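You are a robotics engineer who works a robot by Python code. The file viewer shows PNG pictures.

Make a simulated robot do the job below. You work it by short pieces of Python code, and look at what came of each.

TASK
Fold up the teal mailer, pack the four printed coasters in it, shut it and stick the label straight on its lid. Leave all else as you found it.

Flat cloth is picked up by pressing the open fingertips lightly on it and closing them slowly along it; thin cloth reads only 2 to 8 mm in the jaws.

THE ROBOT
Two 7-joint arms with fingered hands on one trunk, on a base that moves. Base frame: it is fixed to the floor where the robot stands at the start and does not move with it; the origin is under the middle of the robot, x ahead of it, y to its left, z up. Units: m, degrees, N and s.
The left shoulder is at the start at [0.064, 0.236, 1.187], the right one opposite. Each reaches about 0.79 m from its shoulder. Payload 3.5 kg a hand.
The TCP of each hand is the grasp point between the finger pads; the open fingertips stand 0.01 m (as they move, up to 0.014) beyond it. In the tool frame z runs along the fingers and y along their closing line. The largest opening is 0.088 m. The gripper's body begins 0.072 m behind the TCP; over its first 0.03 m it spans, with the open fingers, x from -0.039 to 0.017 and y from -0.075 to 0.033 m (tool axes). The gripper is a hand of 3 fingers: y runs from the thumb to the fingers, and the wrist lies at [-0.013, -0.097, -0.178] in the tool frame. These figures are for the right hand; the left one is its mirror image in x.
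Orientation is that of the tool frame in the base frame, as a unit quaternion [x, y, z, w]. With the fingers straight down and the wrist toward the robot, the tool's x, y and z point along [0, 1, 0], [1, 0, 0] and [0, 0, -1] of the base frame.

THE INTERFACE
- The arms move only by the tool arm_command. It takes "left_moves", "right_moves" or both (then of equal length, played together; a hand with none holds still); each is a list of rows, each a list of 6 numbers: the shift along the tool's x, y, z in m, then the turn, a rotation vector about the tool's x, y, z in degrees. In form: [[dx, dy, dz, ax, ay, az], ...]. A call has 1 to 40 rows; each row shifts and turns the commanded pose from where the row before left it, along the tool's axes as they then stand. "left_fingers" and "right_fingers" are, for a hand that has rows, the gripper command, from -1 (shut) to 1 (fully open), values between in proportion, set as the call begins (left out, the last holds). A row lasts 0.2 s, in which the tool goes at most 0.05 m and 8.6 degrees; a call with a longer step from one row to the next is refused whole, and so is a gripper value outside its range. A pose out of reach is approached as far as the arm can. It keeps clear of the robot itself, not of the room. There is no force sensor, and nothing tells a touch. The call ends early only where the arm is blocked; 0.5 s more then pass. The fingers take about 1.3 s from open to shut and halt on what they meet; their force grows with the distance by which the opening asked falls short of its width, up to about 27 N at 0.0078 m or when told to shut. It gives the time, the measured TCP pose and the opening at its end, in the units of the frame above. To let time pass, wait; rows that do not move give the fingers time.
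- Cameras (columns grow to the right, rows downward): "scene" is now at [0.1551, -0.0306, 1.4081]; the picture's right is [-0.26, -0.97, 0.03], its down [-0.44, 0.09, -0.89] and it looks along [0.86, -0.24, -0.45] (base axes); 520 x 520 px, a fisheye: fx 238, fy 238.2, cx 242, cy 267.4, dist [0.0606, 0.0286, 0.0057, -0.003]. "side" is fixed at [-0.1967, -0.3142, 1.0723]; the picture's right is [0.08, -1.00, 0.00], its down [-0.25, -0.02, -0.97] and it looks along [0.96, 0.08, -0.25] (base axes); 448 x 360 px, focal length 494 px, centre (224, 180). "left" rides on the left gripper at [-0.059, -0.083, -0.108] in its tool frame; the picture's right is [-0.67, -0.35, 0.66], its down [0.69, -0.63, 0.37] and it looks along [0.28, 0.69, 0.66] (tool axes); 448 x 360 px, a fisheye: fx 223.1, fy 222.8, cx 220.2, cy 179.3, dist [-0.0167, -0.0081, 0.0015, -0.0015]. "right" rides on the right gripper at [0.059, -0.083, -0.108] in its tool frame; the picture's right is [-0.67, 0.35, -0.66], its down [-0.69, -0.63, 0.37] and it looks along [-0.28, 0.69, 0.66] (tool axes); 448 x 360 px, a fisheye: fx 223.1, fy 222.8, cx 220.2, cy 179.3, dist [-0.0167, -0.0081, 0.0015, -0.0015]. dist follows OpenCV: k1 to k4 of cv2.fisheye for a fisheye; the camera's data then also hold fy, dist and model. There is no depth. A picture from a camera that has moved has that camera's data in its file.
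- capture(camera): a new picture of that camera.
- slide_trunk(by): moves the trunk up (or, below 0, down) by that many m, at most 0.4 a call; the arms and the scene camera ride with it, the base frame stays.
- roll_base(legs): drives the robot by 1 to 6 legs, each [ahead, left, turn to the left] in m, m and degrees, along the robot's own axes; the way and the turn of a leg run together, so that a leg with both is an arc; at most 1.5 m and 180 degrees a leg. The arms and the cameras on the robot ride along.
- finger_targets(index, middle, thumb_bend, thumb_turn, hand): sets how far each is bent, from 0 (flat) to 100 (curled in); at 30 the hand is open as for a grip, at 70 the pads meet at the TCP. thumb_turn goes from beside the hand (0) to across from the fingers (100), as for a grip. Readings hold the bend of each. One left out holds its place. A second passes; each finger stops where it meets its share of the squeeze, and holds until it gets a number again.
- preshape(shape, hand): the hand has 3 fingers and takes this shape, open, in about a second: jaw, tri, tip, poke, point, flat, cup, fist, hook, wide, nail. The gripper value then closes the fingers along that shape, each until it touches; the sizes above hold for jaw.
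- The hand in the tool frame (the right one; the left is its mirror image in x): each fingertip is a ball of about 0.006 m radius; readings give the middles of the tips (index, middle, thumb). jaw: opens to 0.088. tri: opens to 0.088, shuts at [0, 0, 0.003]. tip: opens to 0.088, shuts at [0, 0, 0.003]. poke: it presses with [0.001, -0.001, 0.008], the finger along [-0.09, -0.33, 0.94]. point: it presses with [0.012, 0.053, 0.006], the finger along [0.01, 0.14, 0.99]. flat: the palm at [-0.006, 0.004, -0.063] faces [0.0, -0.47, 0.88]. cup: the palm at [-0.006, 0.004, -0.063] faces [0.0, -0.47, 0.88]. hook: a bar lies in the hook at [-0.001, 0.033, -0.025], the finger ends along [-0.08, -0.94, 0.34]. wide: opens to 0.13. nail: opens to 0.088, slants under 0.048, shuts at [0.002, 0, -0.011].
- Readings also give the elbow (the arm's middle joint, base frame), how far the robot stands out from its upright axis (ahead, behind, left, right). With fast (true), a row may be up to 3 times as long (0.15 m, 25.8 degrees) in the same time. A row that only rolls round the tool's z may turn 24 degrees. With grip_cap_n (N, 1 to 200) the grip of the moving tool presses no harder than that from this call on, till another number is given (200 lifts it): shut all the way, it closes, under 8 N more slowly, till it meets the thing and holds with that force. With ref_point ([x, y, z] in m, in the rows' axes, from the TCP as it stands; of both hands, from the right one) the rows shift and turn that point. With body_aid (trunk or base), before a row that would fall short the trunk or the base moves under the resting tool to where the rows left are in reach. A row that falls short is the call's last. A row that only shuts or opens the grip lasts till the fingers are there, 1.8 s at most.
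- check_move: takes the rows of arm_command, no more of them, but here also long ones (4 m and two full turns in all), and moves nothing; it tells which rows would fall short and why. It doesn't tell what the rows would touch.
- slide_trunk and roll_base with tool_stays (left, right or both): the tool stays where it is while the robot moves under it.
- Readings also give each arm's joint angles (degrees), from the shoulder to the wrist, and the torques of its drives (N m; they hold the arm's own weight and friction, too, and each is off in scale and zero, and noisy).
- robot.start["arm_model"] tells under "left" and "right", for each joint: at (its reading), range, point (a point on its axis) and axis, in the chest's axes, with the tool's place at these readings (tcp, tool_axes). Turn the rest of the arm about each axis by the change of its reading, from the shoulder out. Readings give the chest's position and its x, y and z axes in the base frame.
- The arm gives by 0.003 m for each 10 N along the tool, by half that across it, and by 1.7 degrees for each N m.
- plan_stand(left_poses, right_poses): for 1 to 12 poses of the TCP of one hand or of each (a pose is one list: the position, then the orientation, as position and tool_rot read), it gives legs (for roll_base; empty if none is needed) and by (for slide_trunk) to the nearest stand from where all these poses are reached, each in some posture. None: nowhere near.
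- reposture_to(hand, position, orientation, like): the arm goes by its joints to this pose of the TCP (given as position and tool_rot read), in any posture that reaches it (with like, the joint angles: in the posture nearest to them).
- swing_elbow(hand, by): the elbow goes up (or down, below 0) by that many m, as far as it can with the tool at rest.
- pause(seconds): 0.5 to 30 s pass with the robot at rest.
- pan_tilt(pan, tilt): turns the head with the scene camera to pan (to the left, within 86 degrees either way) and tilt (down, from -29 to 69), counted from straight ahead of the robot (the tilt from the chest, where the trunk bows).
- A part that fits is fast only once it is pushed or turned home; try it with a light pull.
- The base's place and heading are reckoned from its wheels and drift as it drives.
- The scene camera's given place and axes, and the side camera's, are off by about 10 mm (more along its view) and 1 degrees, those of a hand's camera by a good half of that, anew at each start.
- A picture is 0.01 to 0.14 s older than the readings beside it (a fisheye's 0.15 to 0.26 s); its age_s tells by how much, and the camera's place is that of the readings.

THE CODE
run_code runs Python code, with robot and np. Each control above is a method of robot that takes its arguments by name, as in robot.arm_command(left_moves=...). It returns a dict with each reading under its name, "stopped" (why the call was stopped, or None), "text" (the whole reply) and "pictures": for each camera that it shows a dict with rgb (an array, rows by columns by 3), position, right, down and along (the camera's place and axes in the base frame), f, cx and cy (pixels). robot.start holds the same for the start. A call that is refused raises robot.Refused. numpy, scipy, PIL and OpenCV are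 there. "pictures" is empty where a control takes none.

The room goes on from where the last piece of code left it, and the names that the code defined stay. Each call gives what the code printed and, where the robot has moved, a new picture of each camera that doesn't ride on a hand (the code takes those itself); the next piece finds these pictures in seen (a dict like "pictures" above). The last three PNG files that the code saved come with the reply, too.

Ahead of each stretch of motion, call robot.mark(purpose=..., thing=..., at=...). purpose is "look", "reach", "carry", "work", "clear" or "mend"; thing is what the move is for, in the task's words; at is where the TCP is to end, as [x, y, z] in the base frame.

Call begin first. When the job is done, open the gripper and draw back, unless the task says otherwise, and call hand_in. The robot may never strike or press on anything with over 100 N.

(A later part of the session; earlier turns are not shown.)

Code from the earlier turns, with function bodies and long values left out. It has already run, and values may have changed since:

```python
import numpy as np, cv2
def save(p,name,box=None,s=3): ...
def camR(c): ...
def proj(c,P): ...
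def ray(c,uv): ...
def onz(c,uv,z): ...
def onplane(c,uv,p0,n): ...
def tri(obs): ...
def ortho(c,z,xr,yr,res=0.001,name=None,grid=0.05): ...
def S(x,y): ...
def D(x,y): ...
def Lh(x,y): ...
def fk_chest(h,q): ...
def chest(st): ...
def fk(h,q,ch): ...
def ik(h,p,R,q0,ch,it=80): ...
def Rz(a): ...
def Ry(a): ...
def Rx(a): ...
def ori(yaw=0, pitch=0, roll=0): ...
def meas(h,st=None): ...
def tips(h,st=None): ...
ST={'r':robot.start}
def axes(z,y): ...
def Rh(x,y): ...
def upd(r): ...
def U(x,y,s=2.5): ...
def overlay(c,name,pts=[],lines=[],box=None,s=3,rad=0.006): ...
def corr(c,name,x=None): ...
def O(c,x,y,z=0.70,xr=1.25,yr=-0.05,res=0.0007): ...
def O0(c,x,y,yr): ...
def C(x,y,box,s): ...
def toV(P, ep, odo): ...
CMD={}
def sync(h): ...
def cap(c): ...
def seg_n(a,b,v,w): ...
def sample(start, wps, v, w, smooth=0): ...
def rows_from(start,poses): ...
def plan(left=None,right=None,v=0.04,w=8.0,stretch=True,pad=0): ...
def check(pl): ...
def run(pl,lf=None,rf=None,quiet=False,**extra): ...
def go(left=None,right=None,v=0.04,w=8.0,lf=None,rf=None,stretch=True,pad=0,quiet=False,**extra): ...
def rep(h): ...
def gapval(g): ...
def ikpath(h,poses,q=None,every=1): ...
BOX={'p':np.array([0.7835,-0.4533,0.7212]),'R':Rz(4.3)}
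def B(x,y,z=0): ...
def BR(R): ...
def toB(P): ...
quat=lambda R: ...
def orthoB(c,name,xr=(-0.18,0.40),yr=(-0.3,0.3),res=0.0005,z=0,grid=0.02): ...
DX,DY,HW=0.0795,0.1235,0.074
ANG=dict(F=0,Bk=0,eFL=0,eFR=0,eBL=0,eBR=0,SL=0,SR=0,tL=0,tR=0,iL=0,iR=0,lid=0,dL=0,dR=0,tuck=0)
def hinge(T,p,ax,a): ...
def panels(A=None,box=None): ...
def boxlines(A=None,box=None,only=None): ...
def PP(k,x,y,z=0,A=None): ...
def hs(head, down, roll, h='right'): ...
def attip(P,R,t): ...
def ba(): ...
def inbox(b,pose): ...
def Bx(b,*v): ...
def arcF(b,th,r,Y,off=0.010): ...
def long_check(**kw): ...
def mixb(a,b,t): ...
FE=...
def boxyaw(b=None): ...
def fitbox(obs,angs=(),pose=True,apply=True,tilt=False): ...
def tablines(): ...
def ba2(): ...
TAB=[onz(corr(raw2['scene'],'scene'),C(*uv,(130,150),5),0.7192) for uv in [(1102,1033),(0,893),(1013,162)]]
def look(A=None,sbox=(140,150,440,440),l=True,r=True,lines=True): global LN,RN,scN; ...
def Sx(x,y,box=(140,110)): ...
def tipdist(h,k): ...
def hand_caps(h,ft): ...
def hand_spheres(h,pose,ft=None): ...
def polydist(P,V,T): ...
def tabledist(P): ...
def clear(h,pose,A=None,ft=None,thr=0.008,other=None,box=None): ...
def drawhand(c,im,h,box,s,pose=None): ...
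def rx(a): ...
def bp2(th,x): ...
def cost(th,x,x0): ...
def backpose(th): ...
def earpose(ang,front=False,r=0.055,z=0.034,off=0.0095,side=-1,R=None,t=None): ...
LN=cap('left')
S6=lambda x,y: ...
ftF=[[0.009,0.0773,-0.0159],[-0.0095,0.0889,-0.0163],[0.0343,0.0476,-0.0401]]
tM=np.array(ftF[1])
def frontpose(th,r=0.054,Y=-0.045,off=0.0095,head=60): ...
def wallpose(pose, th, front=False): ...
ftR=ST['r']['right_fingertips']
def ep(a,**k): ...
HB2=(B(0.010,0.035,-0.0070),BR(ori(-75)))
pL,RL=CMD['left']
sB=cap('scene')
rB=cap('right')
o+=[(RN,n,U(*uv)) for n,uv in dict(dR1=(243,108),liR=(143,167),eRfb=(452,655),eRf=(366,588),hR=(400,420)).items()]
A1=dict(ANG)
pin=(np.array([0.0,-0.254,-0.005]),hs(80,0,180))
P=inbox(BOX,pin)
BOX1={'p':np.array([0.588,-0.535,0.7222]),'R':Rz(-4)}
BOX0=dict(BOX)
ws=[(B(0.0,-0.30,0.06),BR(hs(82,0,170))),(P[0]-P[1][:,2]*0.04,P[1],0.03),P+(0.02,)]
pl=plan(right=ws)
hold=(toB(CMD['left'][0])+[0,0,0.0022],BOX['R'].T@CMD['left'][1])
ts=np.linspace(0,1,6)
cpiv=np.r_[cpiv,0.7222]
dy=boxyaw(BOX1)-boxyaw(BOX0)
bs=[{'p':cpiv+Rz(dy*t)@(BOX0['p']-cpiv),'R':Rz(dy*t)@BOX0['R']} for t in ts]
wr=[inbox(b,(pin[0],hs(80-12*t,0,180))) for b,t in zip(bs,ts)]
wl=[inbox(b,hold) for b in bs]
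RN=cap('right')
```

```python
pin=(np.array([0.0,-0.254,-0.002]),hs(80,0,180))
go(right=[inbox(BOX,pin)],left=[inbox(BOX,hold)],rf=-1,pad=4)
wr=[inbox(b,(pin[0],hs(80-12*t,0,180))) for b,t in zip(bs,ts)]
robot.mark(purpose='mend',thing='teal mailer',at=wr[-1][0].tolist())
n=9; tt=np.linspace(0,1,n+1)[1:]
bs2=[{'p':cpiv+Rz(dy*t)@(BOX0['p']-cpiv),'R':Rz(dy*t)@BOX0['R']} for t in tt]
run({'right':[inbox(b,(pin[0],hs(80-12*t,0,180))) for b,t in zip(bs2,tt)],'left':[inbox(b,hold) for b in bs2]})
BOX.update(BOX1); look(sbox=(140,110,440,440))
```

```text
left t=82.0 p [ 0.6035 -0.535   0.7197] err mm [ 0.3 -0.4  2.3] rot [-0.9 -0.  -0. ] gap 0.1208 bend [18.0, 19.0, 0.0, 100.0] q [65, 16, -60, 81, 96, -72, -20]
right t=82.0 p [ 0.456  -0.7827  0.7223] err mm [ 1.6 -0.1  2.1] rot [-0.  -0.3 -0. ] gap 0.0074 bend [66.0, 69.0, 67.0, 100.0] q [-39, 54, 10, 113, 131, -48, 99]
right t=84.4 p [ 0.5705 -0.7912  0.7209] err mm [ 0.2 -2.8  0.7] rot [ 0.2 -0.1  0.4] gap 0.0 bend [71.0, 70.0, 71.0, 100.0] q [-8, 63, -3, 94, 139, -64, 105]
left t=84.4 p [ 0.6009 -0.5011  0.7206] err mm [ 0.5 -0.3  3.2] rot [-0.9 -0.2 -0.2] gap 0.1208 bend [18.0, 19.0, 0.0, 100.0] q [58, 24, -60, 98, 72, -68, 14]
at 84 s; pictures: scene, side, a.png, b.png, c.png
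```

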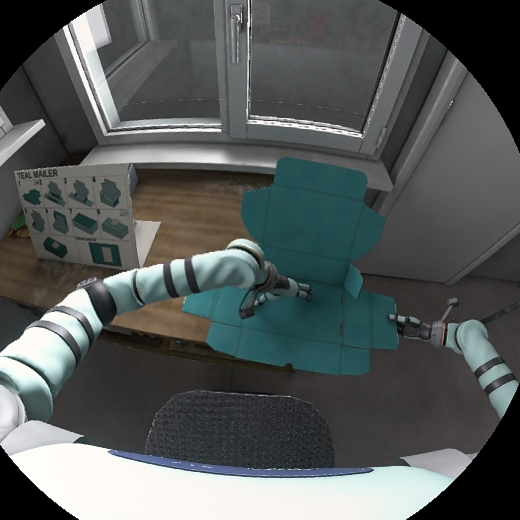

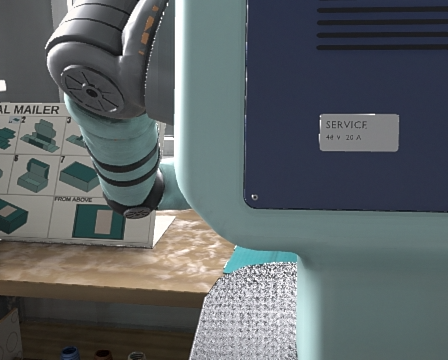

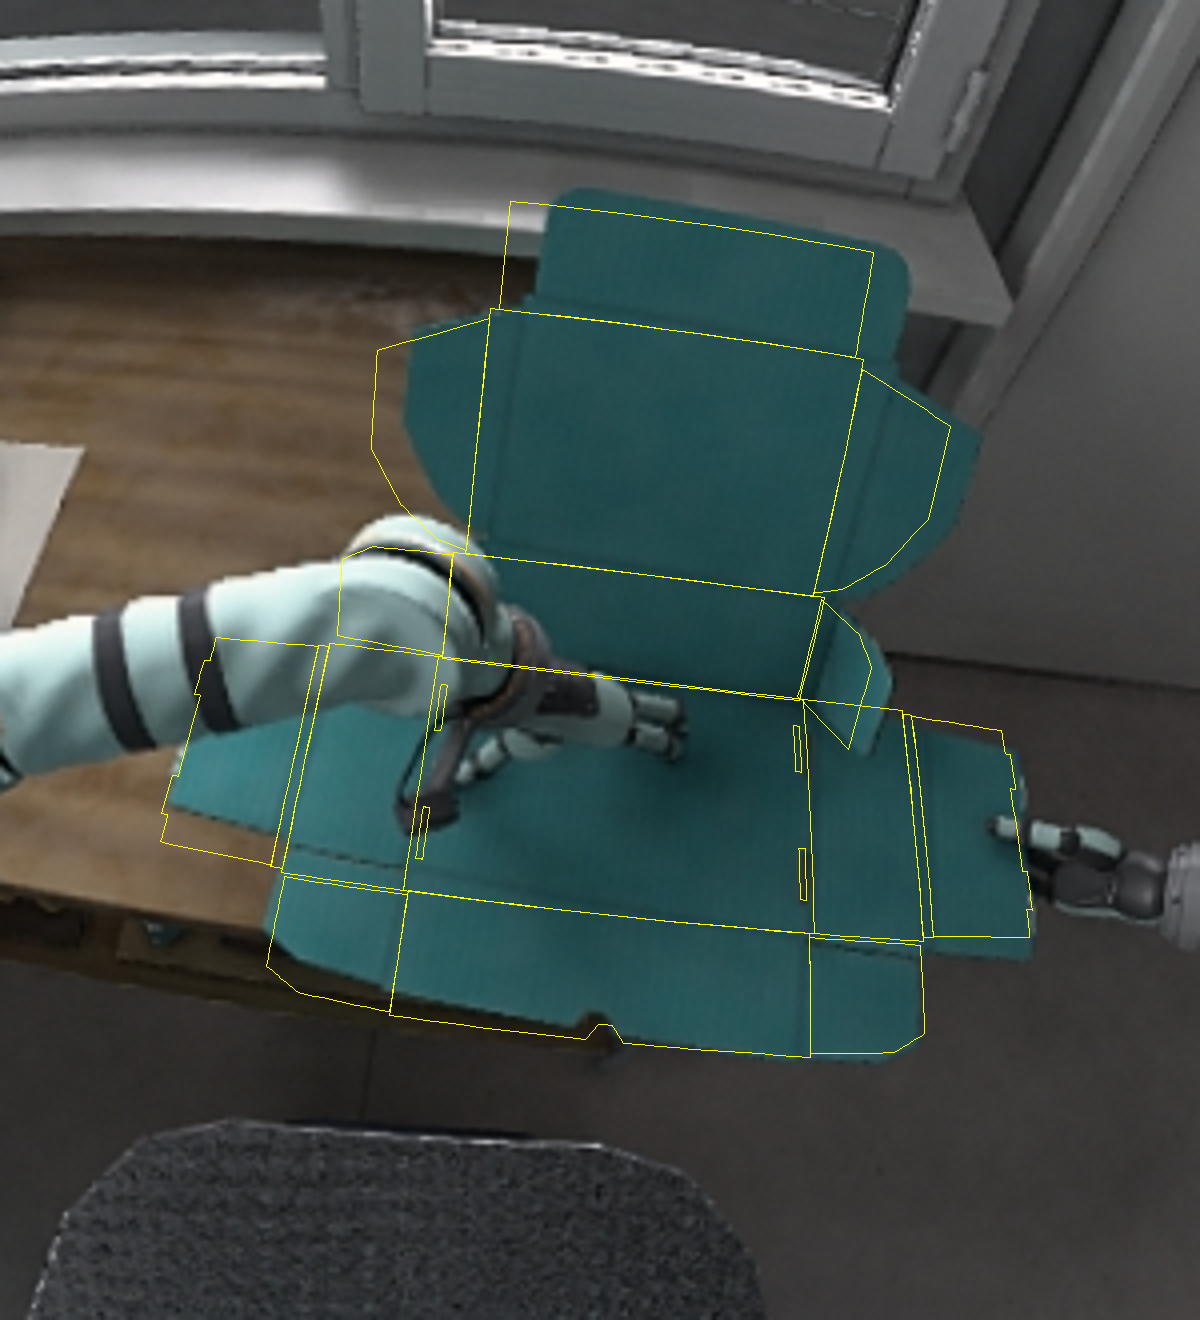

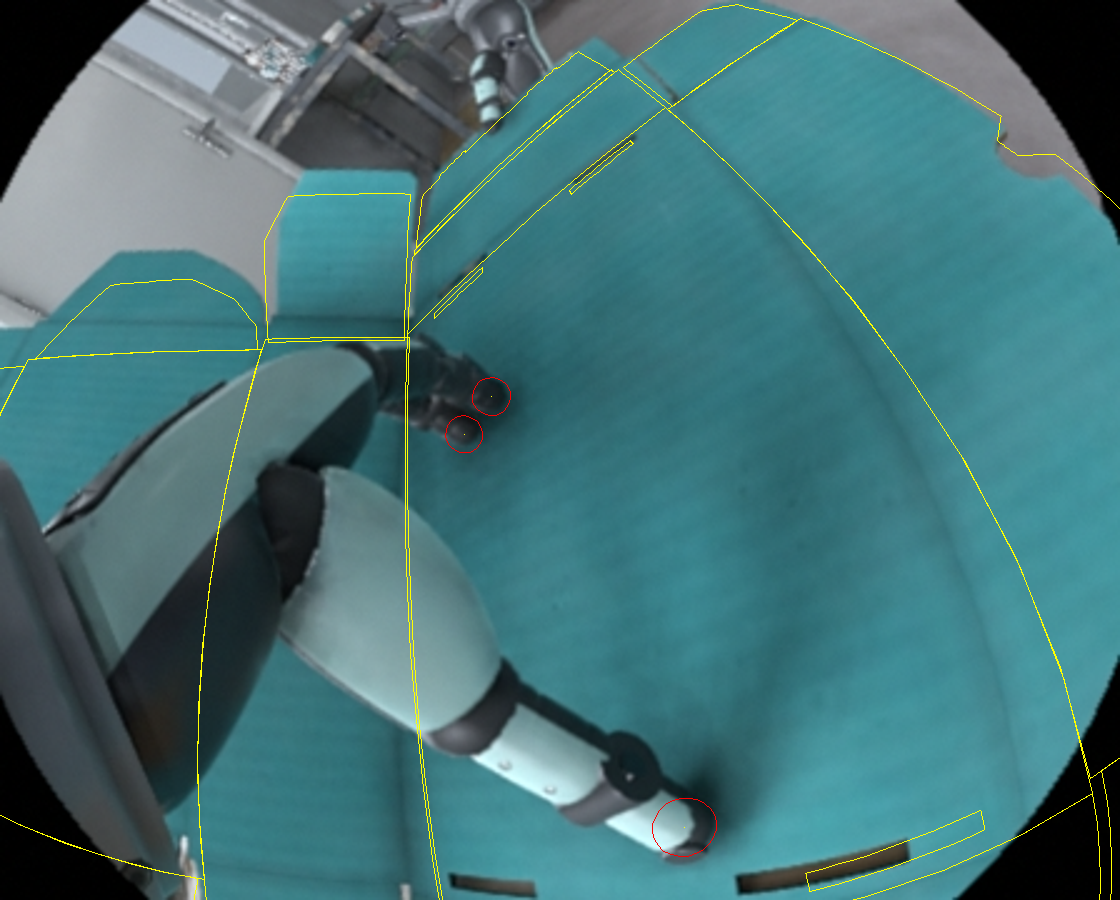

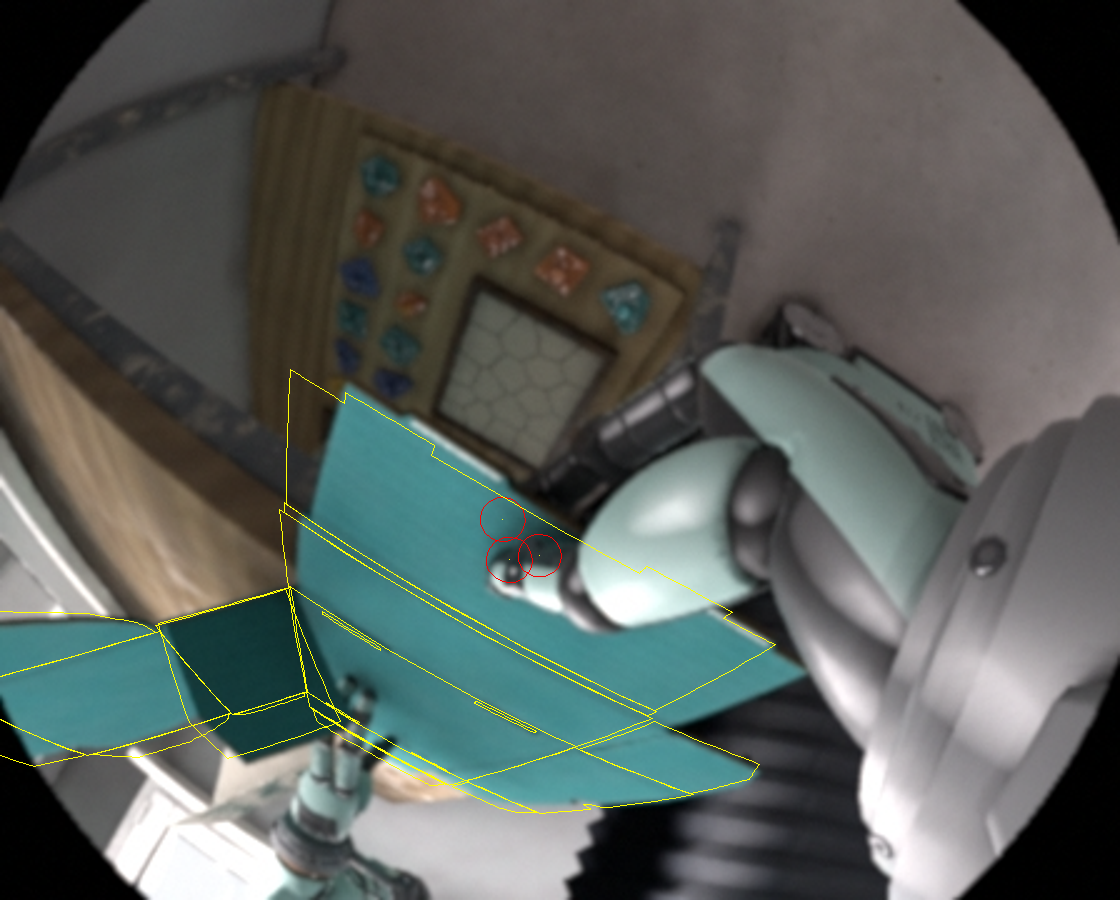

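```python
o=[(scN,n,Sx(*uv)) for n,uv in dict(dL1=(414,333),dR1=(981,437),liL=(526,297),liR=(900,365),notch=(594,1013),iRn=(1030,959),iRf=(1018,750),iLn=(168,802),eLn=(262,928)).items()]
o+=[(LN,n,U(*uv)) for n,uv in dict(bRn=(679,100),sRn=(607,157),sRf=(461,280),sLn=(823,867),sLf=(493,885),bRf=(412,318),hR=(274,316)).items()]
fitbox(o,['Bk']); print([toB(t) for t in TAB]); print(toB(tips('left')))
HB2=(CMD['left'][0]+[0,0,-0.001],CMD['left'][1]); ftW=ST['r']['left_fingertips']
def frontpose(th,r=0.056,Y=-0.075,off=0.0095,head=46):
    t=np.radians(th); pitch=np.interp(th,[0,90,145],[28,24,8])
    return attip(B(-DX-r*np.cos(t)-off*np.sin(t),Y,r*np.sin(t)-off*np.cos(t)),BR(ori(head,pitch)),tM)
for th in [0,15,30,60,90,110,130,145]: print(th,clear('right',frontpose(th),{'F':th},ftF,other=(HB2,ftW)),clear('left',HB2,{'F':th},ftW))
f0=frontpose(0,r=0.098,off=0.022,Y=-0.10); f1=frontpose(0,off=0.02)
p,R=CMD['right']
ws=[(p-R[:,2]*0.04,R),(B(-0.12,-0.30,0.03),BR(hs(60,25,110))),(B(-0.20,-0.22,0.0),BR(hs(50,55,30))),f0,f1]+[frontpose(t) for t in (0,30,60,90,110,145)]
pl=plan(right=ws[:5])
for ps in pl['right']: print(clear('right',ps,None,ftR),clear('right',ps,None,ftF),end='; ')
print(); ikpath('right',ws); long_check(right=ws)
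```

```text
pose [ 0.5922 -0.5401 -8.1591] {'Bk': np.float64(53.5)} res [-0.2  0.6 -0.1  1.2  1.1  0.8 -1.9  1.   0.7  0.1  0.2  0.4 -0.4  0.5  0.7  0.7  1.   0.8 -0.   1.  -0.   1.2  0.7 -0.6  0.1  0.6 -0.7 -0.4 -0.1
  1.   0.1 -0. ]
[array([-0.104 , -0.1447, -0.003 ]), array([-0.1521,  0.393 , -0.003 ]), array([ 0.5235, -0.0943, -0.003 ])]
[[ 0.0188 -0.0237  0.0086]
 [ 0.0343 -0.0189  0.0067]
 [-0.019   0.1027  0.0058]]
0 {'F:f': -1} {'base:f': -5, 'base:th': -3, 'table:f': -2, 'table:th': 0}
15 {'F:f': 1} {'base:f': -5, 'base:th': -3, 'table:f': -2, 'table:th': 0}
30 {'F:f': 1} {'base:f': -5, 'base:th': -3, 'table:f': -2, 'table:th': 0}
60 {'F:f': 1} {'base:f': -5, 'base:th': -3, 'table:f': -2, 'table:th': 0}
90 {'F:f': 2} {'base:f': -5, 'base:th': -3, 'table:f': -2, 'table:th': 0}
110 {'F:f': 2} {'base:f': -5, 'base:th': -3, 'table:f': -2, 'table:th': 0}
130 {'F:f': 3} {'base:f': -5, 'base:th': -3, 'F:th': 3, 'table:f': -2, 'table:th': 0}
145 {'F:f': 3} {'base:f': -5, 'base:th': -3, 'F:th': -7, 'table:f': -2, 'table:th': 0}
{} {}; {} {}; {} {}; {} {}; {} {}; {} {}; {} {}; {} {}; {} {}; {} {}; {} {}; {} {}; {} {}; {} {}; {} {}; {} {}; {} {}; {} {}; {} {}; {} {}; {} {}; {} {}; {} {'F:f': 6, 'eFR:f': 8}; {} {}; {} {}; 
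[ 0.553 -0.824  0.72 ] [-11  63   1  88 143 -71 102] 0.0 0.0 elbow [ 0.21 -0.93  0.94]
[ 0.431 -0.82   0.752] [-47  27  25 124 104 -34  37] 0.0 0.0 elbow [ 0.01 -0.79  0.94]
[ 0.363 -0.73   0.722] [-47  -2  28 127 123 -68 -56] 0.0 0.0 elbow [-0.   -0.64  0.9 ]
[ 0.341 -0.65   0.644] [-45  -9  19 120 113 -79 -82] 0.0 0.0 elbow [ 0.02 -0.61  0.89]
[ 0.386 -0.631  0.646] [-40  -9  15 122 103 -75 -76] 0.0 0.0 elbow [ 0.03 -0.61  0.87]
[ 0.386 -0.631  0.657] [-41  -8  14 124 103 -73 -75] 0.0 0.0 elbow [ 0.03 -0.61  0.87]
[ 0.387 -0.632  0.688] [-44  -5  13 132 100 -72 -68] 0.0 0.0 elbow [ 0.02 -0.62  0.88]
[ 0.403 -0.635  0.713] [-42  -2  12 137  95 -71 -58] 0.0 0.0 elbow [ 0.02 -0.64  0.88]
[ 0.429 -0.64   0.727] [-37   2  13 140  89 -71 -47] 0.0 0.0 elbow [ 0.03 -0.66  0.86]
[ 0.444 -0.646  0.735] [-32   7  12 143  80 -75 -32] 0.0 0.0 elbow [ 0.05 -0.69  0.84]
[ 0.469 -0.654  0.734] [-22  24   5 143  68 -78  -5] 0.0 0.0 elbow [ 0.1  -0.78  0.84]
every row is in reach
right fingertips at the last pose, as now bent (base frame): [[0.469, -0.647, 0.732], [0.479, -0.659, 0.732], [0.466, -0.658, 0.732]]
at 84 s; pictures: scene, side
```

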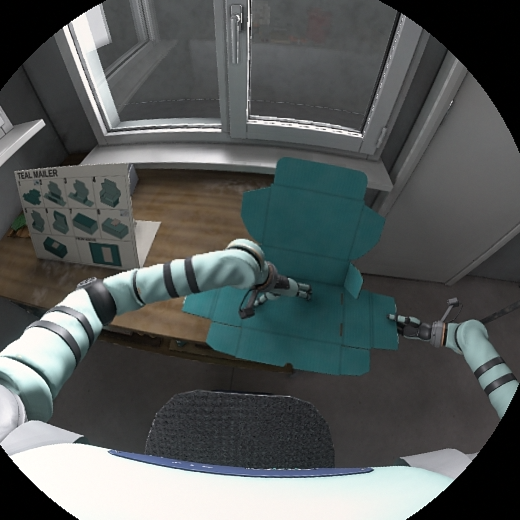

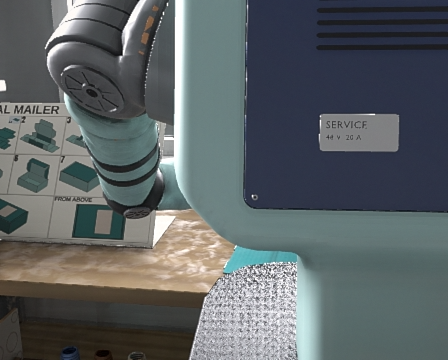

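```python
HB2=(B(0.030,0.02,-0.0075),BR(ori(-82)))
robot.mark(purpose='reach',thing='teal mailer front wall',at=f1[0].tolist())
pL,RL=CMD['left']
go(right=[(p-R[:,2]*0.002,R,0.002),(p-R[:,2]*0.04,R,0.025),ws[1],ws[2]],left=[(pL,RL),(pL+[0,0,0.001],RL,0.0003),(pL+[0,0,0.01],RL,0.01),(HB2[0]+[0,0,0.012],HB2[1],0.015),HB2+(0.006,)],rf=gapval(0.05),stretch=False)
r=upd(robot.preshape(shape='flat',hand='right'))
go(right=[f0,f1+(0.02,)]); print(toB(tips('right')),toB(tips('left')))
look(sbox=(140,150,440,440),r=False)
```

```text
left t=89.8 p [ 0.6258 -0.5245  0.7195] err mm [1.1 0.1 4.8] rot [-1.3 -0.2 -0.1] gap 0.123 bend [17.0, 19.0, 0.0, 100.0] q [63, 18, -59, 84, 85, -68, -7]
right t=89.8 p [ 0.3628 -0.73    0.7231] err mm [-0.2 -0.5  0.9] rot [ 0.  -0.3  0.2] gap 0.0495 bend [47.0, 48.0, 48.0, 100.0] q [-52, 9, 21, 127, 127, -54, -65]
right t=92.4 p [ 0.3869 -0.6315  0.648 ] err mm [ 1.3 -0.4  1.9] rot [-0.1 -0.2 -0.1] gap 0.0001 bend [0.0, 0.0, 70.0, 0.0] q [-43, 13, 1, 122, 105, -47, -84]
[[-0.1548 -0.0681 -0.0175]
 [-0.1352 -0.0754 -0.0172]
 [-0.1972 -0.0799 -0.016 ]] [[ 0.0341 -0.0453  0.0079]
 [ 0.0486 -0.0444  0.0074]
 [ 0.0239  0.0904  0.0068]]
at 92 s; pictures: scene, side, a.png, b.png
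```

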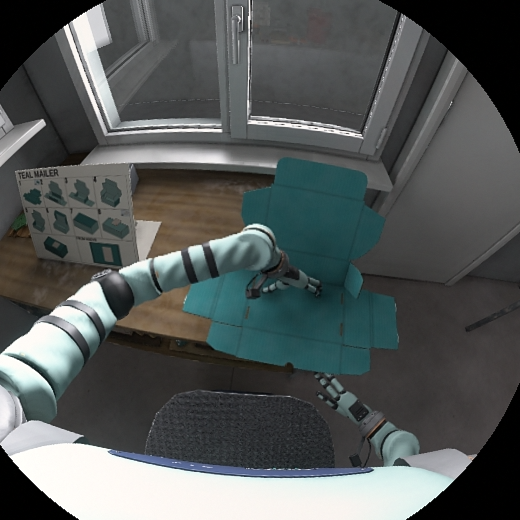

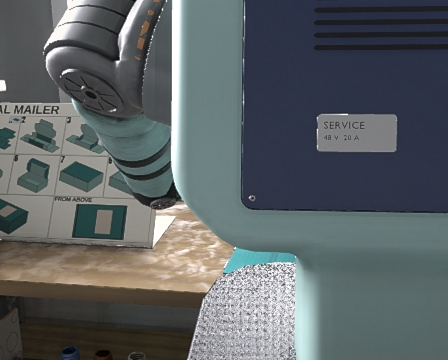

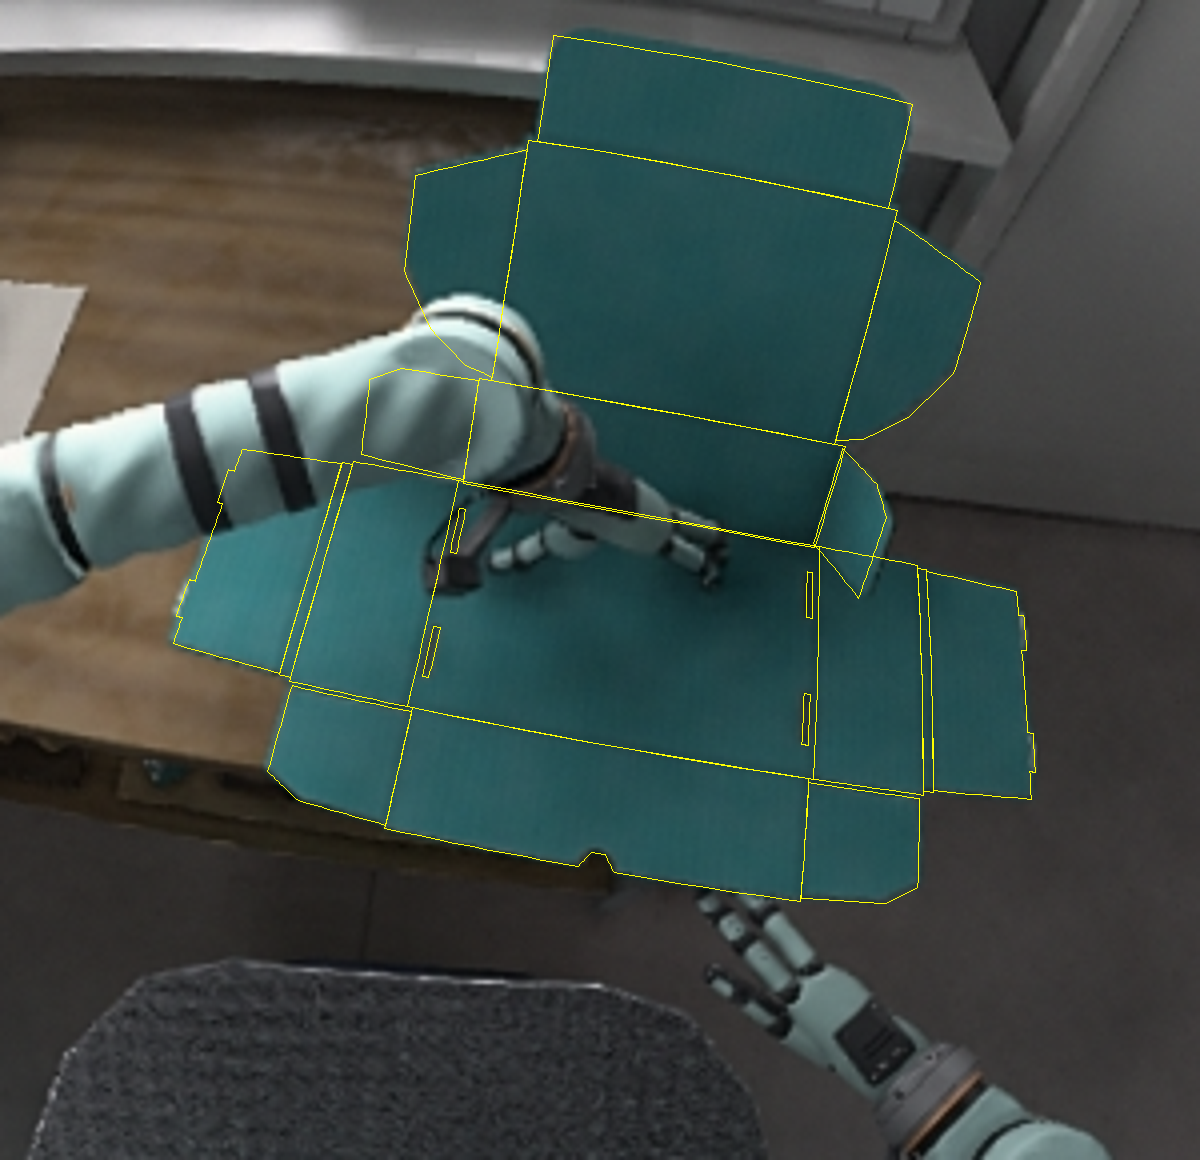

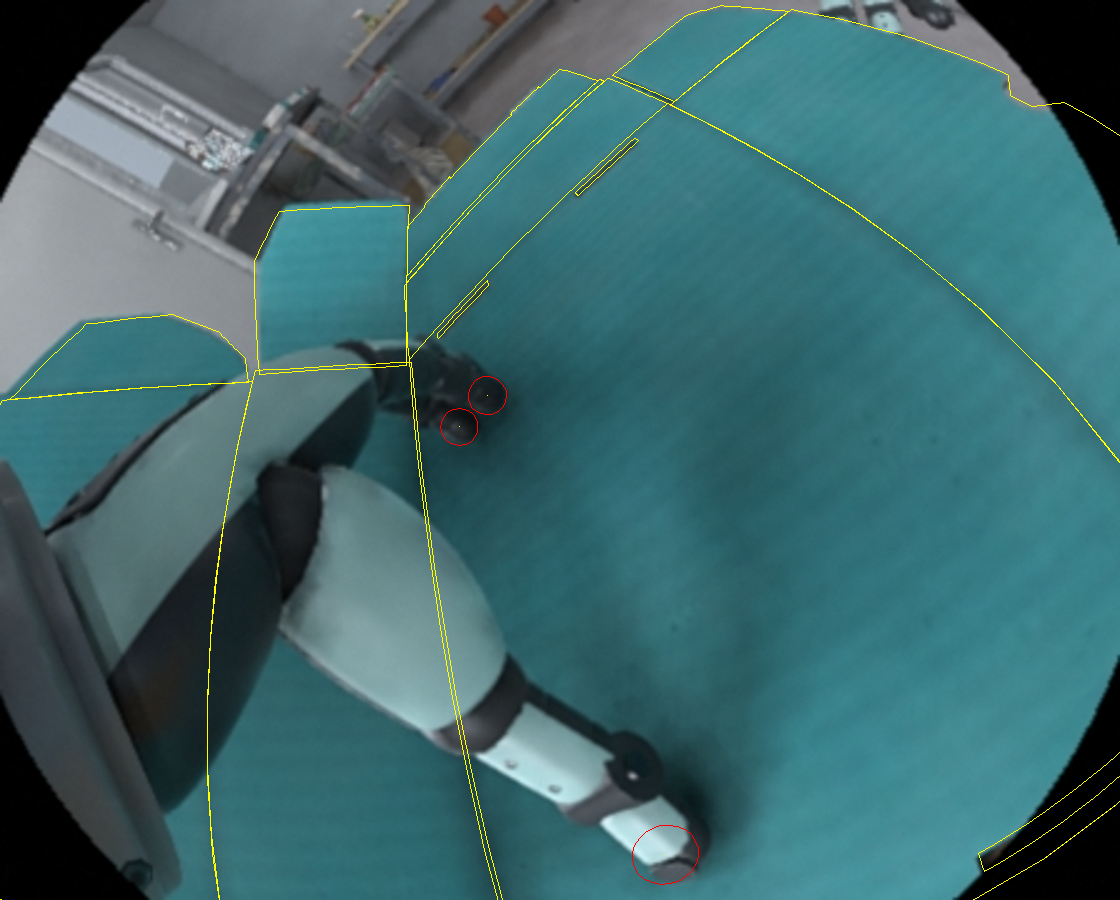

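```python
HB2=(B(0.030,0.02,-0.0072),BR(ori(-82,-1.3)))
robot.mark(purpose='work',thing='teal mailer front wall',at=frontpose(145)[0].tolist())
go(right=[frontpose(t,r=np.interp(t,[0,90,146],[0.056,0.056,0.058])) for t in list(range(0,141,10))+[146]],left=[HB2],v=0.014,stretch=False,pad=2)
print(toB(tips('right')),toB(tips('left')))
look({'F':143},sbox=(140,150,440,440))
```

```text
left t=95.5 p [ 0.6273 -0.5258  0.7192] err mm [ 2.6 -1.2  4.2] rot [-1.6 -0.5  0.7] gap 0.1209 bend [19.0, 18.0, 0.0, 100.0] q [64, 18, -59, 84, 85, -68, -6]
right t=95.5 p [ 0.4713 -0.655   0.7369] err mm [-0.3 -0.7  2.9] rot [-0.1 -0.8  0.6] gap 0.0806 bend [1.0, 0.0, 70.0, 0.0] q [-23, 40, 0, 144, 62, -63, 3]
[[-0.0578 -0.0684  0.048 ]
 [-0.0305 -0.0743  0.0548]
 [-0.0986 -0.0779  0.0614]] [[ 0.0374 -0.0463  0.0058]
 [ 0.0524 -0.0451  0.005 ]
 [ 0.023   0.0847  0.005 ]]
at 96 s; pictures: scene, side, a.png, b.png, c.png
```

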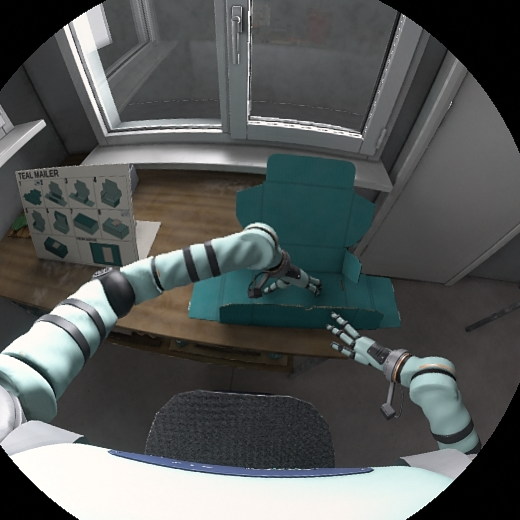

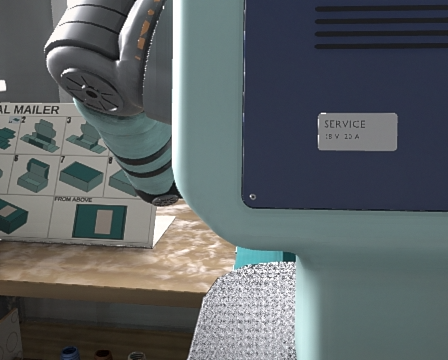

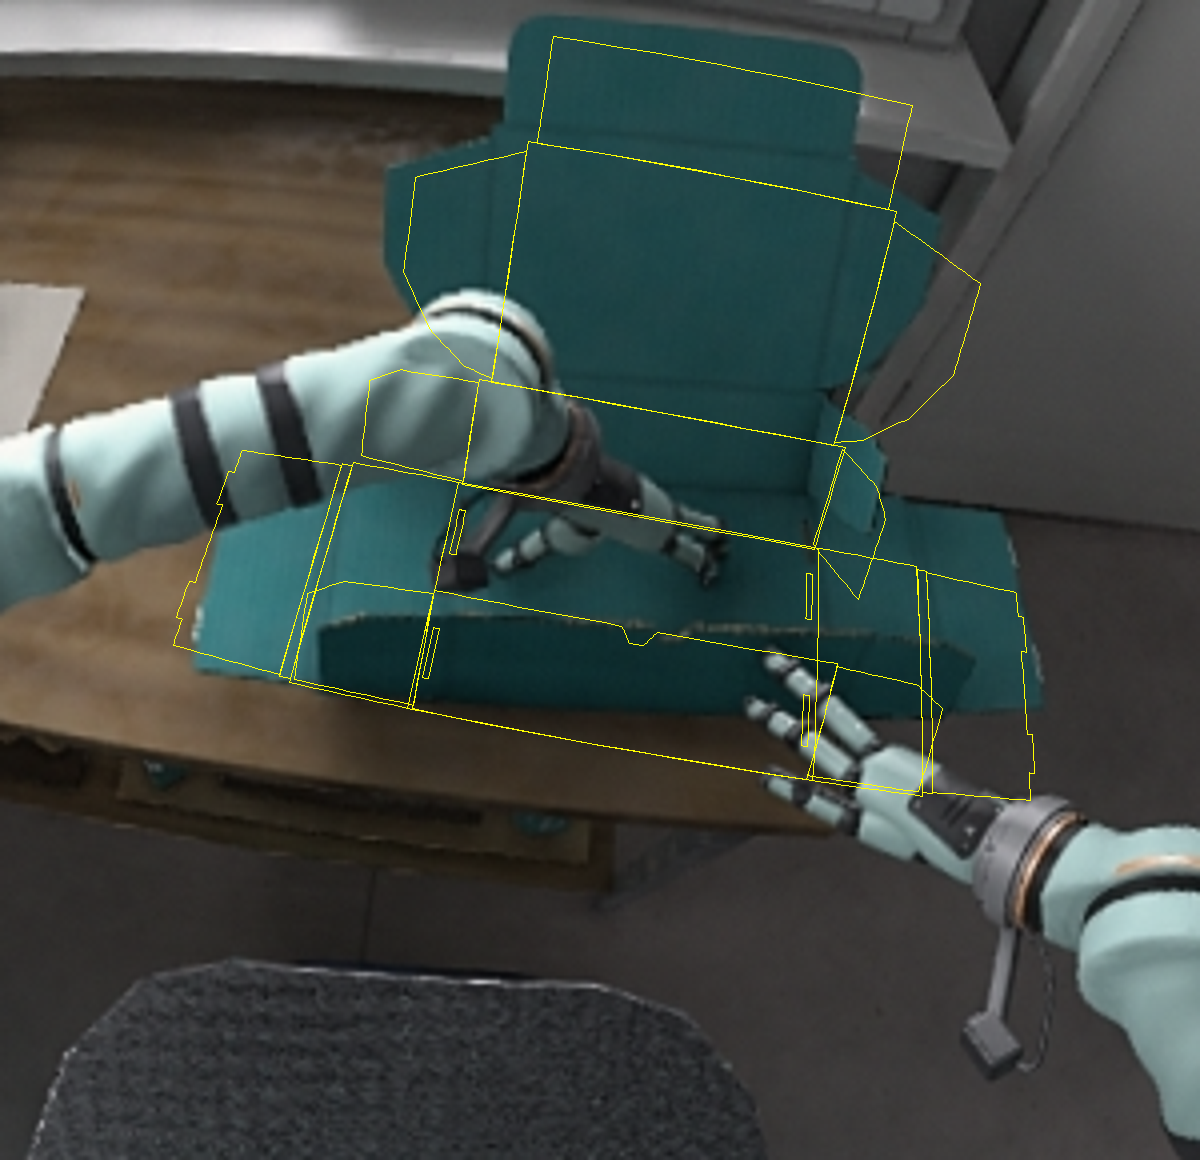

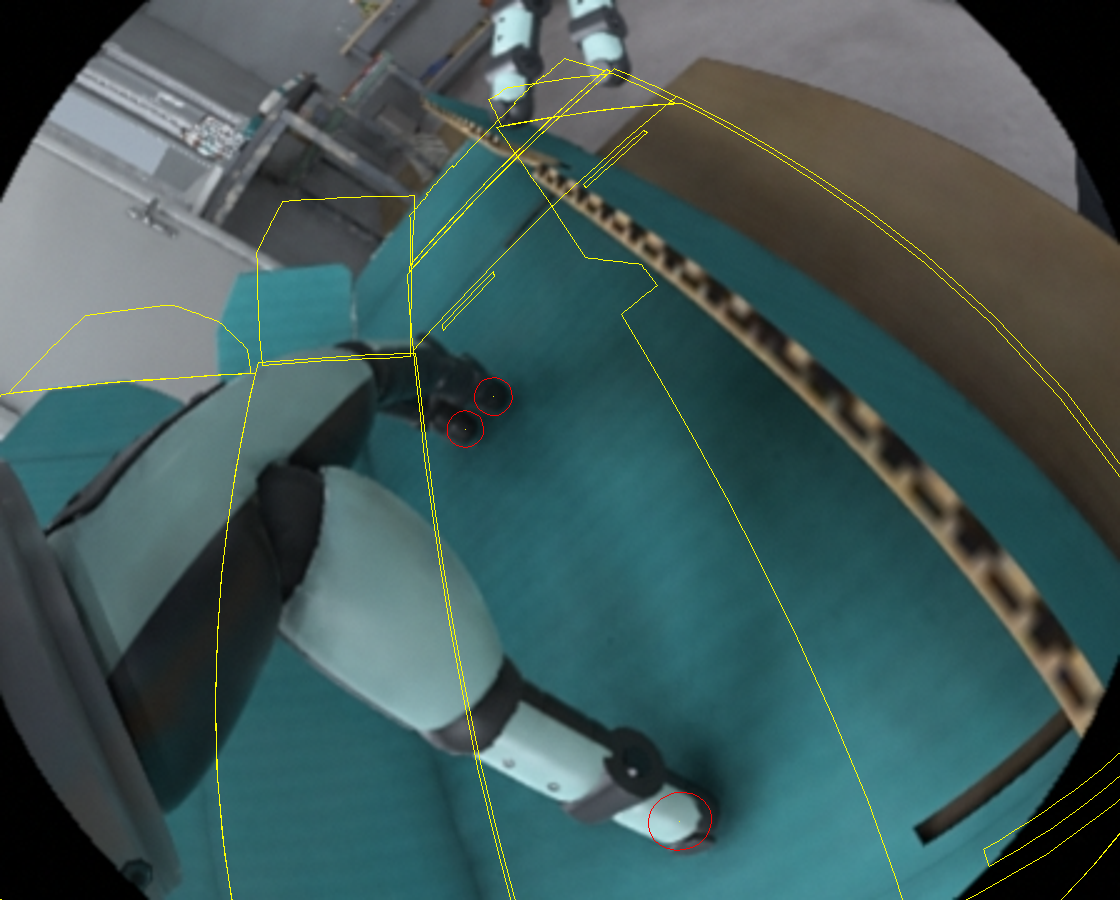

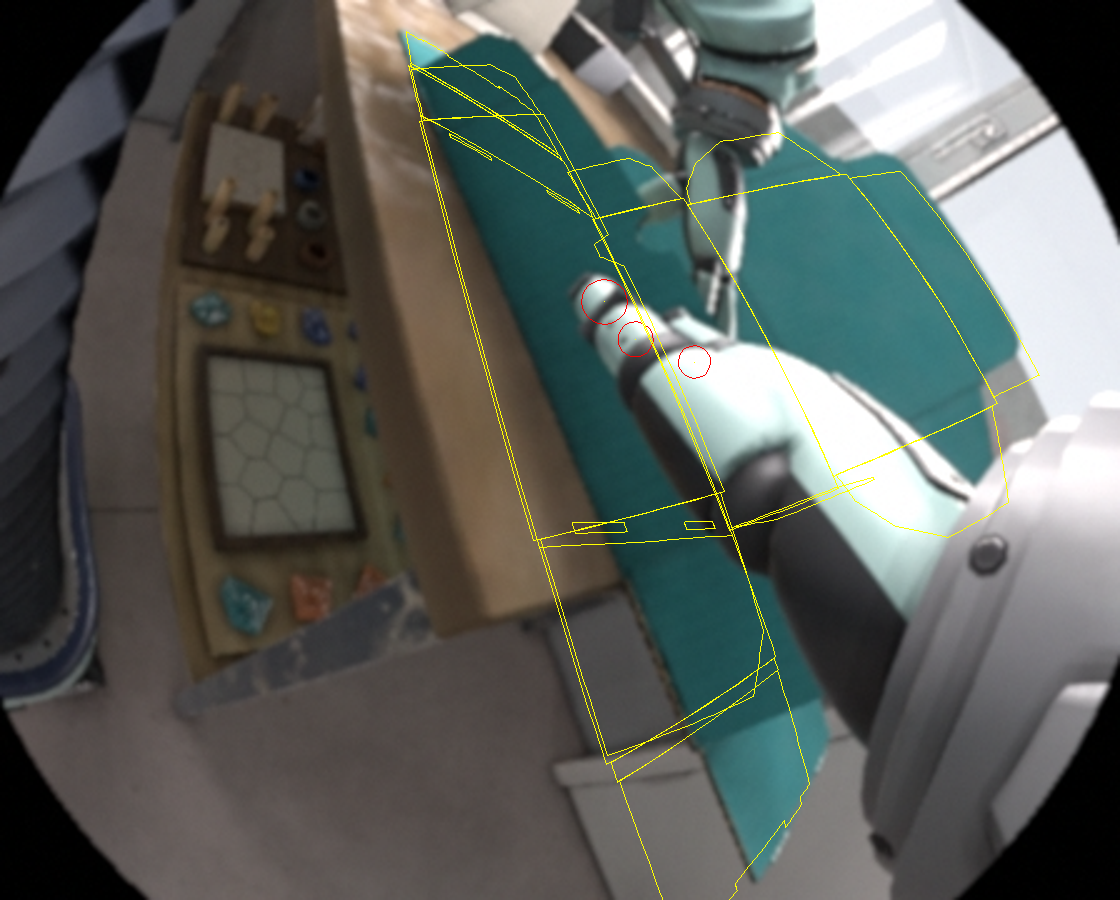

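```python
S5=lambda x,y:C(x,y,(140,150),4)
ANG['F']=112
o=[(scN,n,S5(*uv)) for n,uv in dict(dL1=(388,167),dR1=(941,215),liL=(494,128),liR=(857,158),iRn=(1041,707),iRf=(1001,514),iLn=(192,668),eLn=(319,628),eRn=(975,657),notch=(667,637),bRf=(810,496),hR=(820,389)).items()]
o+=[(RN,n,U(*uv)) for n,uv in dict(iRn=(755,880),iLn=(402,36),eLn=(480,35),eRn=(822,700)).items()]
o+=[(LN,('base',-.026,.117),U(922,836))]
fitbox(o,['F','Bk','eFL','eFR'])
print(tipdist('right','F'),toB(tips('left')),ST['r']['right_fingertips'],ST['r']['right_joint torques'],[toB(t) for t in TAB])
overlay(scN,'a.png',[],boxlines(),box=(140,150,440,440),s=4); overlay(LN,'b.png',[],boxlines(),s=2.5); overlay(RN,'c.png',[],boxlines(),s=2.5)
```

```text
pose [ 0.6161 -0.5496 -0.3568] {'F': np.float64(112.5), 'Bk': np.float64(53.4), 'eFL': np.float64(-2.7), 'eFR': np.float64(-1.2)} res [-0.6  1.7 -0.6  2.3  1.2  0.2 -1.6  1.2  0.4  0.6 -0.3  0.3  0.9  0.2 -0.1  0.2 -0.4  0.5 -0.   0.1 -0.8 -0.8  1.6  1.5  2.   1.8 -2.3 -1.1  2.2
 -0.3  3.3 -3.4 -0.4  0.2]
[[-0.1208 -0.0506 -0.0304]
 [-0.1371 -0.0601 -0.0086]
 [-0.1173 -0.0545 -0.074 ]] [[ 0.0068 -0.0417  0.0058]
 [ 0.0218 -0.0424  0.005 ]
 [ 0.0103  0.0901  0.005 ]] [[0.0095, 0.0808, -0.0216], [-0.0145, 0.0961, -0.0259], [0.0324, 0.0483, -0.0403]] [-1.37, 4.27, 3.27, 2.24, -0.49, 0.11, 0.23] [array([-0.1467, -0.1199, -0.003 ]), array([-0.1213,  0.4193, -0.003 ]), array([ 0.4819, -0.1551, -0.003 ])]
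at 96 s; pictures: a.png, b.png, c.png
```

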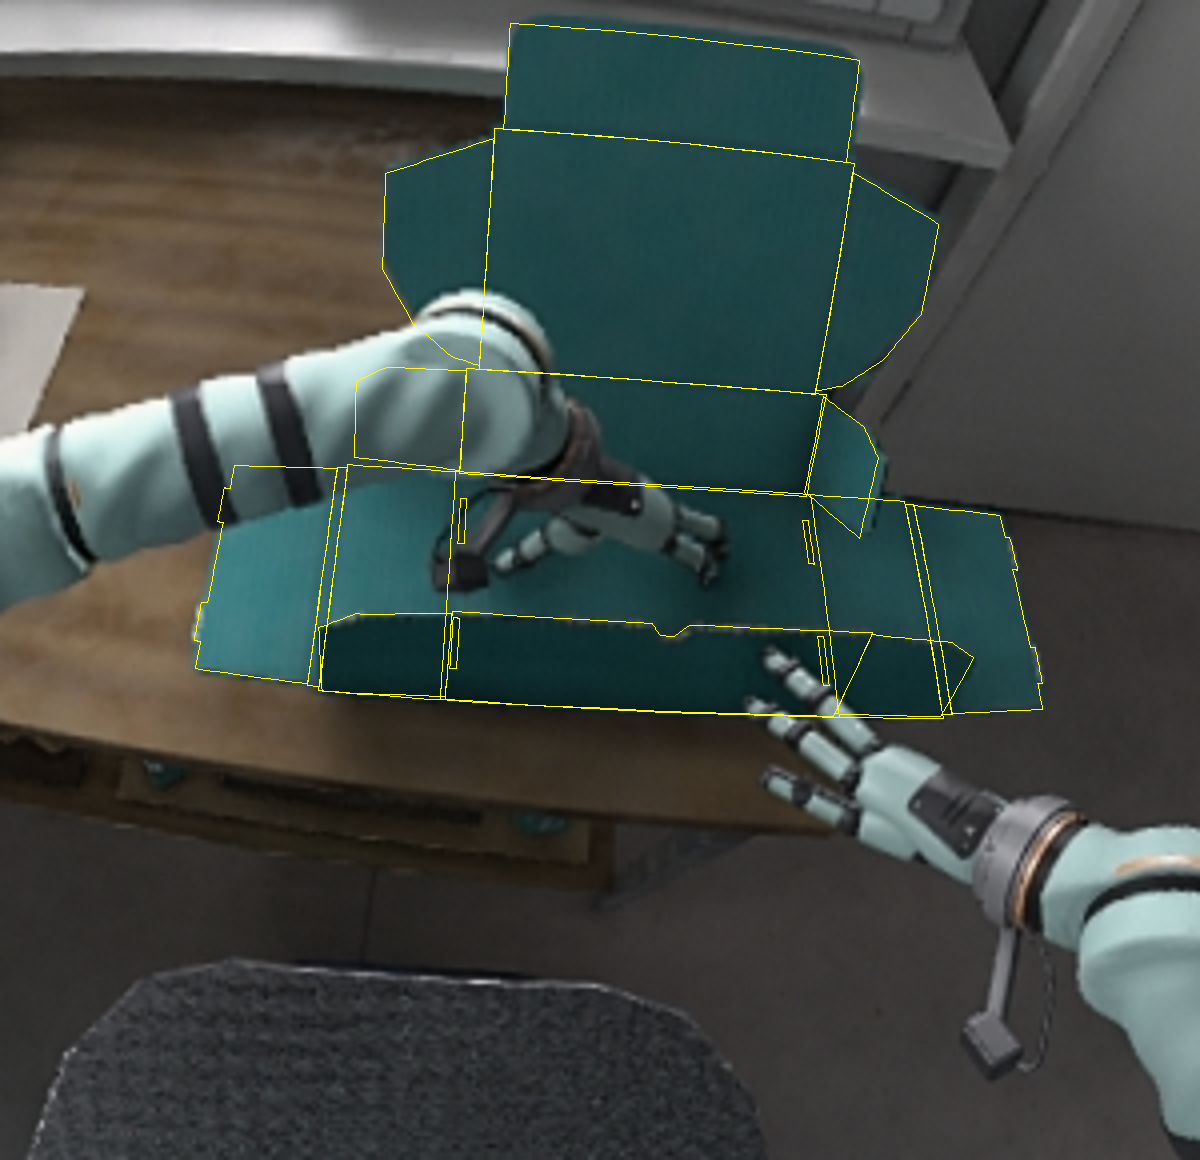

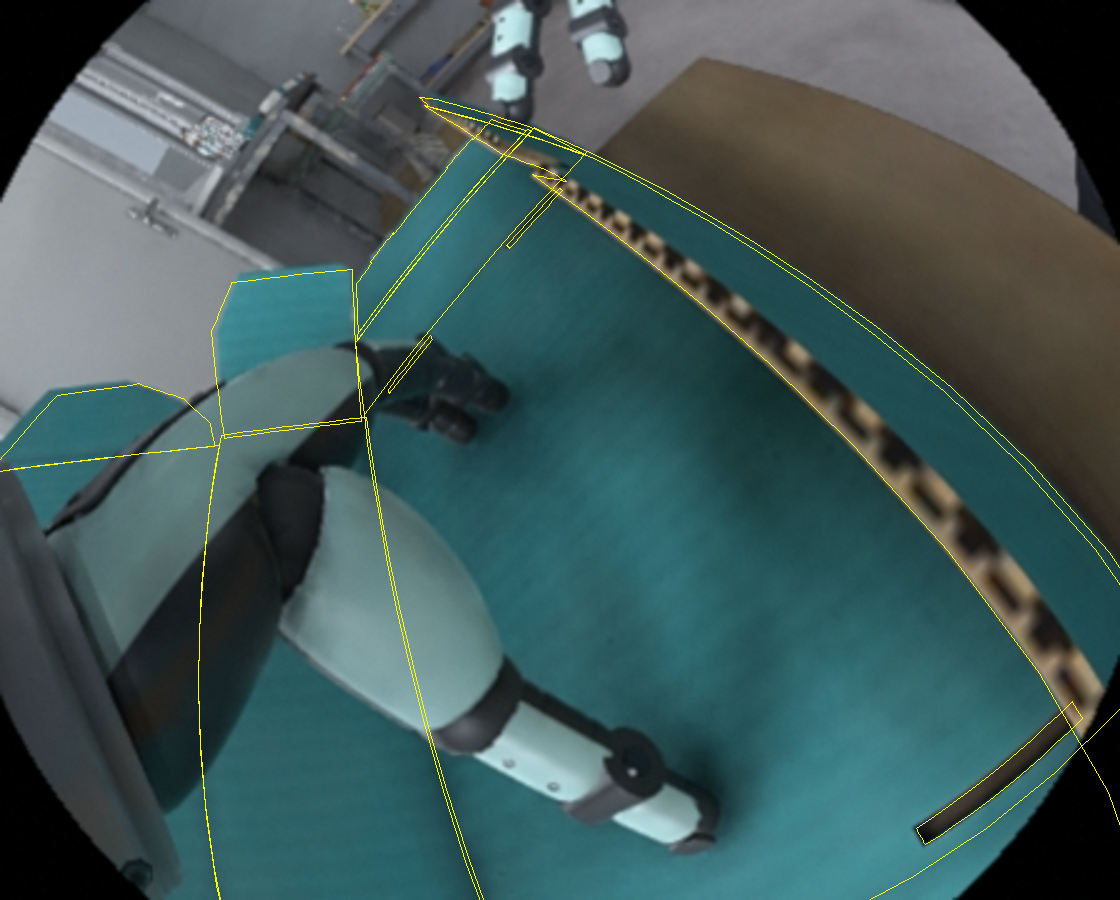

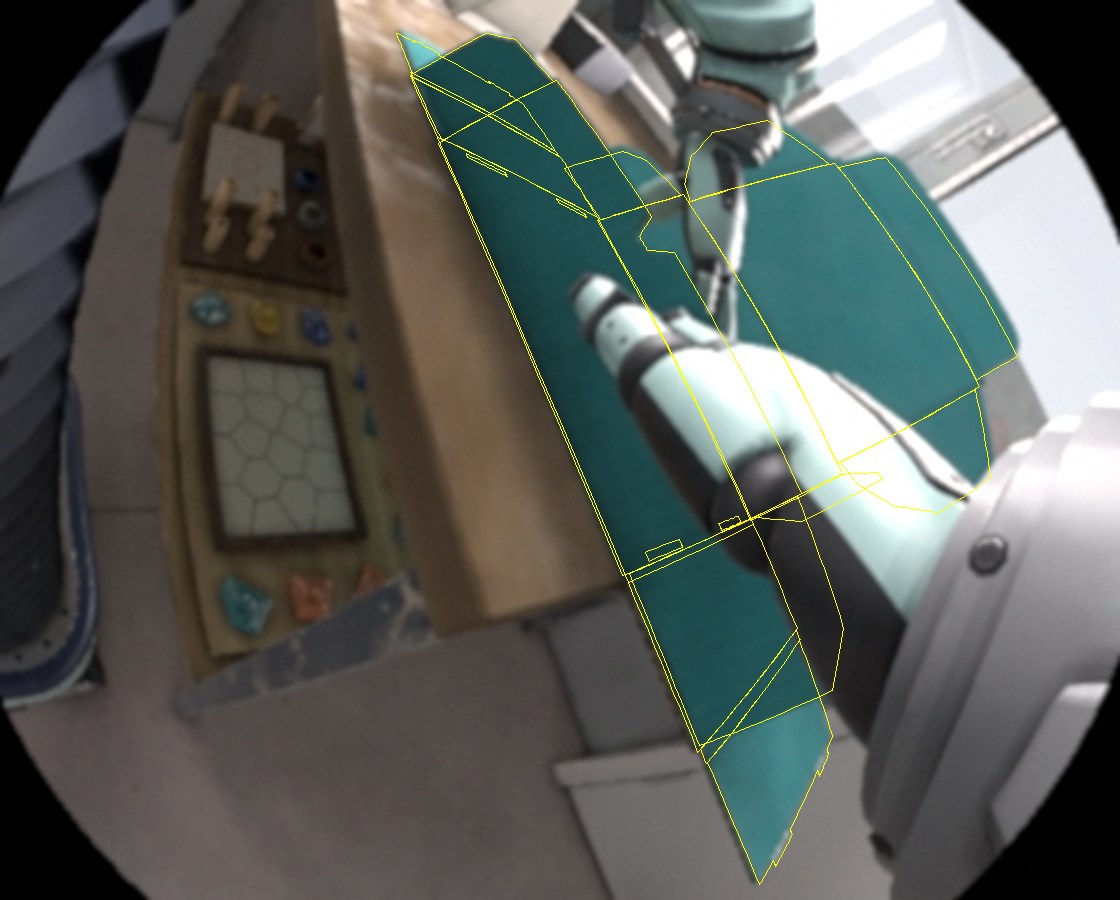

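```python
LOG=[]
_upd=upd
def upd(r):
    LOG.append({k:v for k,v in r.items() if k not in('pictures','text')}); return _upd(r)
pL,RL=CMD['left']
HB2=(pL+[0.001,0,-0.0035],RL@rx(0.6)) ; print(BOX['R'].T@HB2[1][:,2],BOX['R'].T@RL[:,2])
tM2=np.array([-0.0145,0.0961,-0.0259])
def fp2(th,r,head,pitch,Y=-0.060,off=0.0085):
    t=np.radians(th); return attip(B(-DX-r*np.cos(t)-off*np.sin(t),Y,r*np.sin(t)-off*np.cos(t)),BR(ori(head,pitch)),tM2)
ws=[fp2(120,0.057,39,6),fp2(130,0.056,39,3),fp2(140,0.055,39,0),fp2(147,0.055,39,-2)]
print(toB(CMD['right'][0]),toB(fp2(112.5,0.0576,38,8)[0]))
for w,t in zip(ws,(120,130,140,147)): print(clear('right',w,{'F':t},other=(HB2,None)),clear('left',HB2,{'F':t}))
long_check(right=ws)
```

```text
[-0.0001  0.0332 -0.9995] [-0.0001  0.0227 -0.9997]
[-0.1438 -0.1056  0.0118] [-0.1464 -0.1049  0.0174]
{'F:f': 2} {'base:f': -6, 'base:th': -6, 'table:f': -8, 'table:th': -3}
{'F:f': 2} {'base:f': -6, 'base:th': -6, 'table:f': -8, 'table:th': -3}
{'F:f': 2} {'base:f': -6, 'base:th': -6, 'table:f': -8, 'table:th': -3}
{'F:f': 2} {'base:f': -6, 'base:th': -6, 'F:palm': 7, 'table:f': -8, 'table:th': -3}
every row is in reach
right fingertips at the last pose, as now bent (base frame): [[0.55, -0.6, 0.756], [0.578, -0.61, 0.761], [0.511, -0.602, 0.776]]
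at 96 s; pictures: scene, side
```

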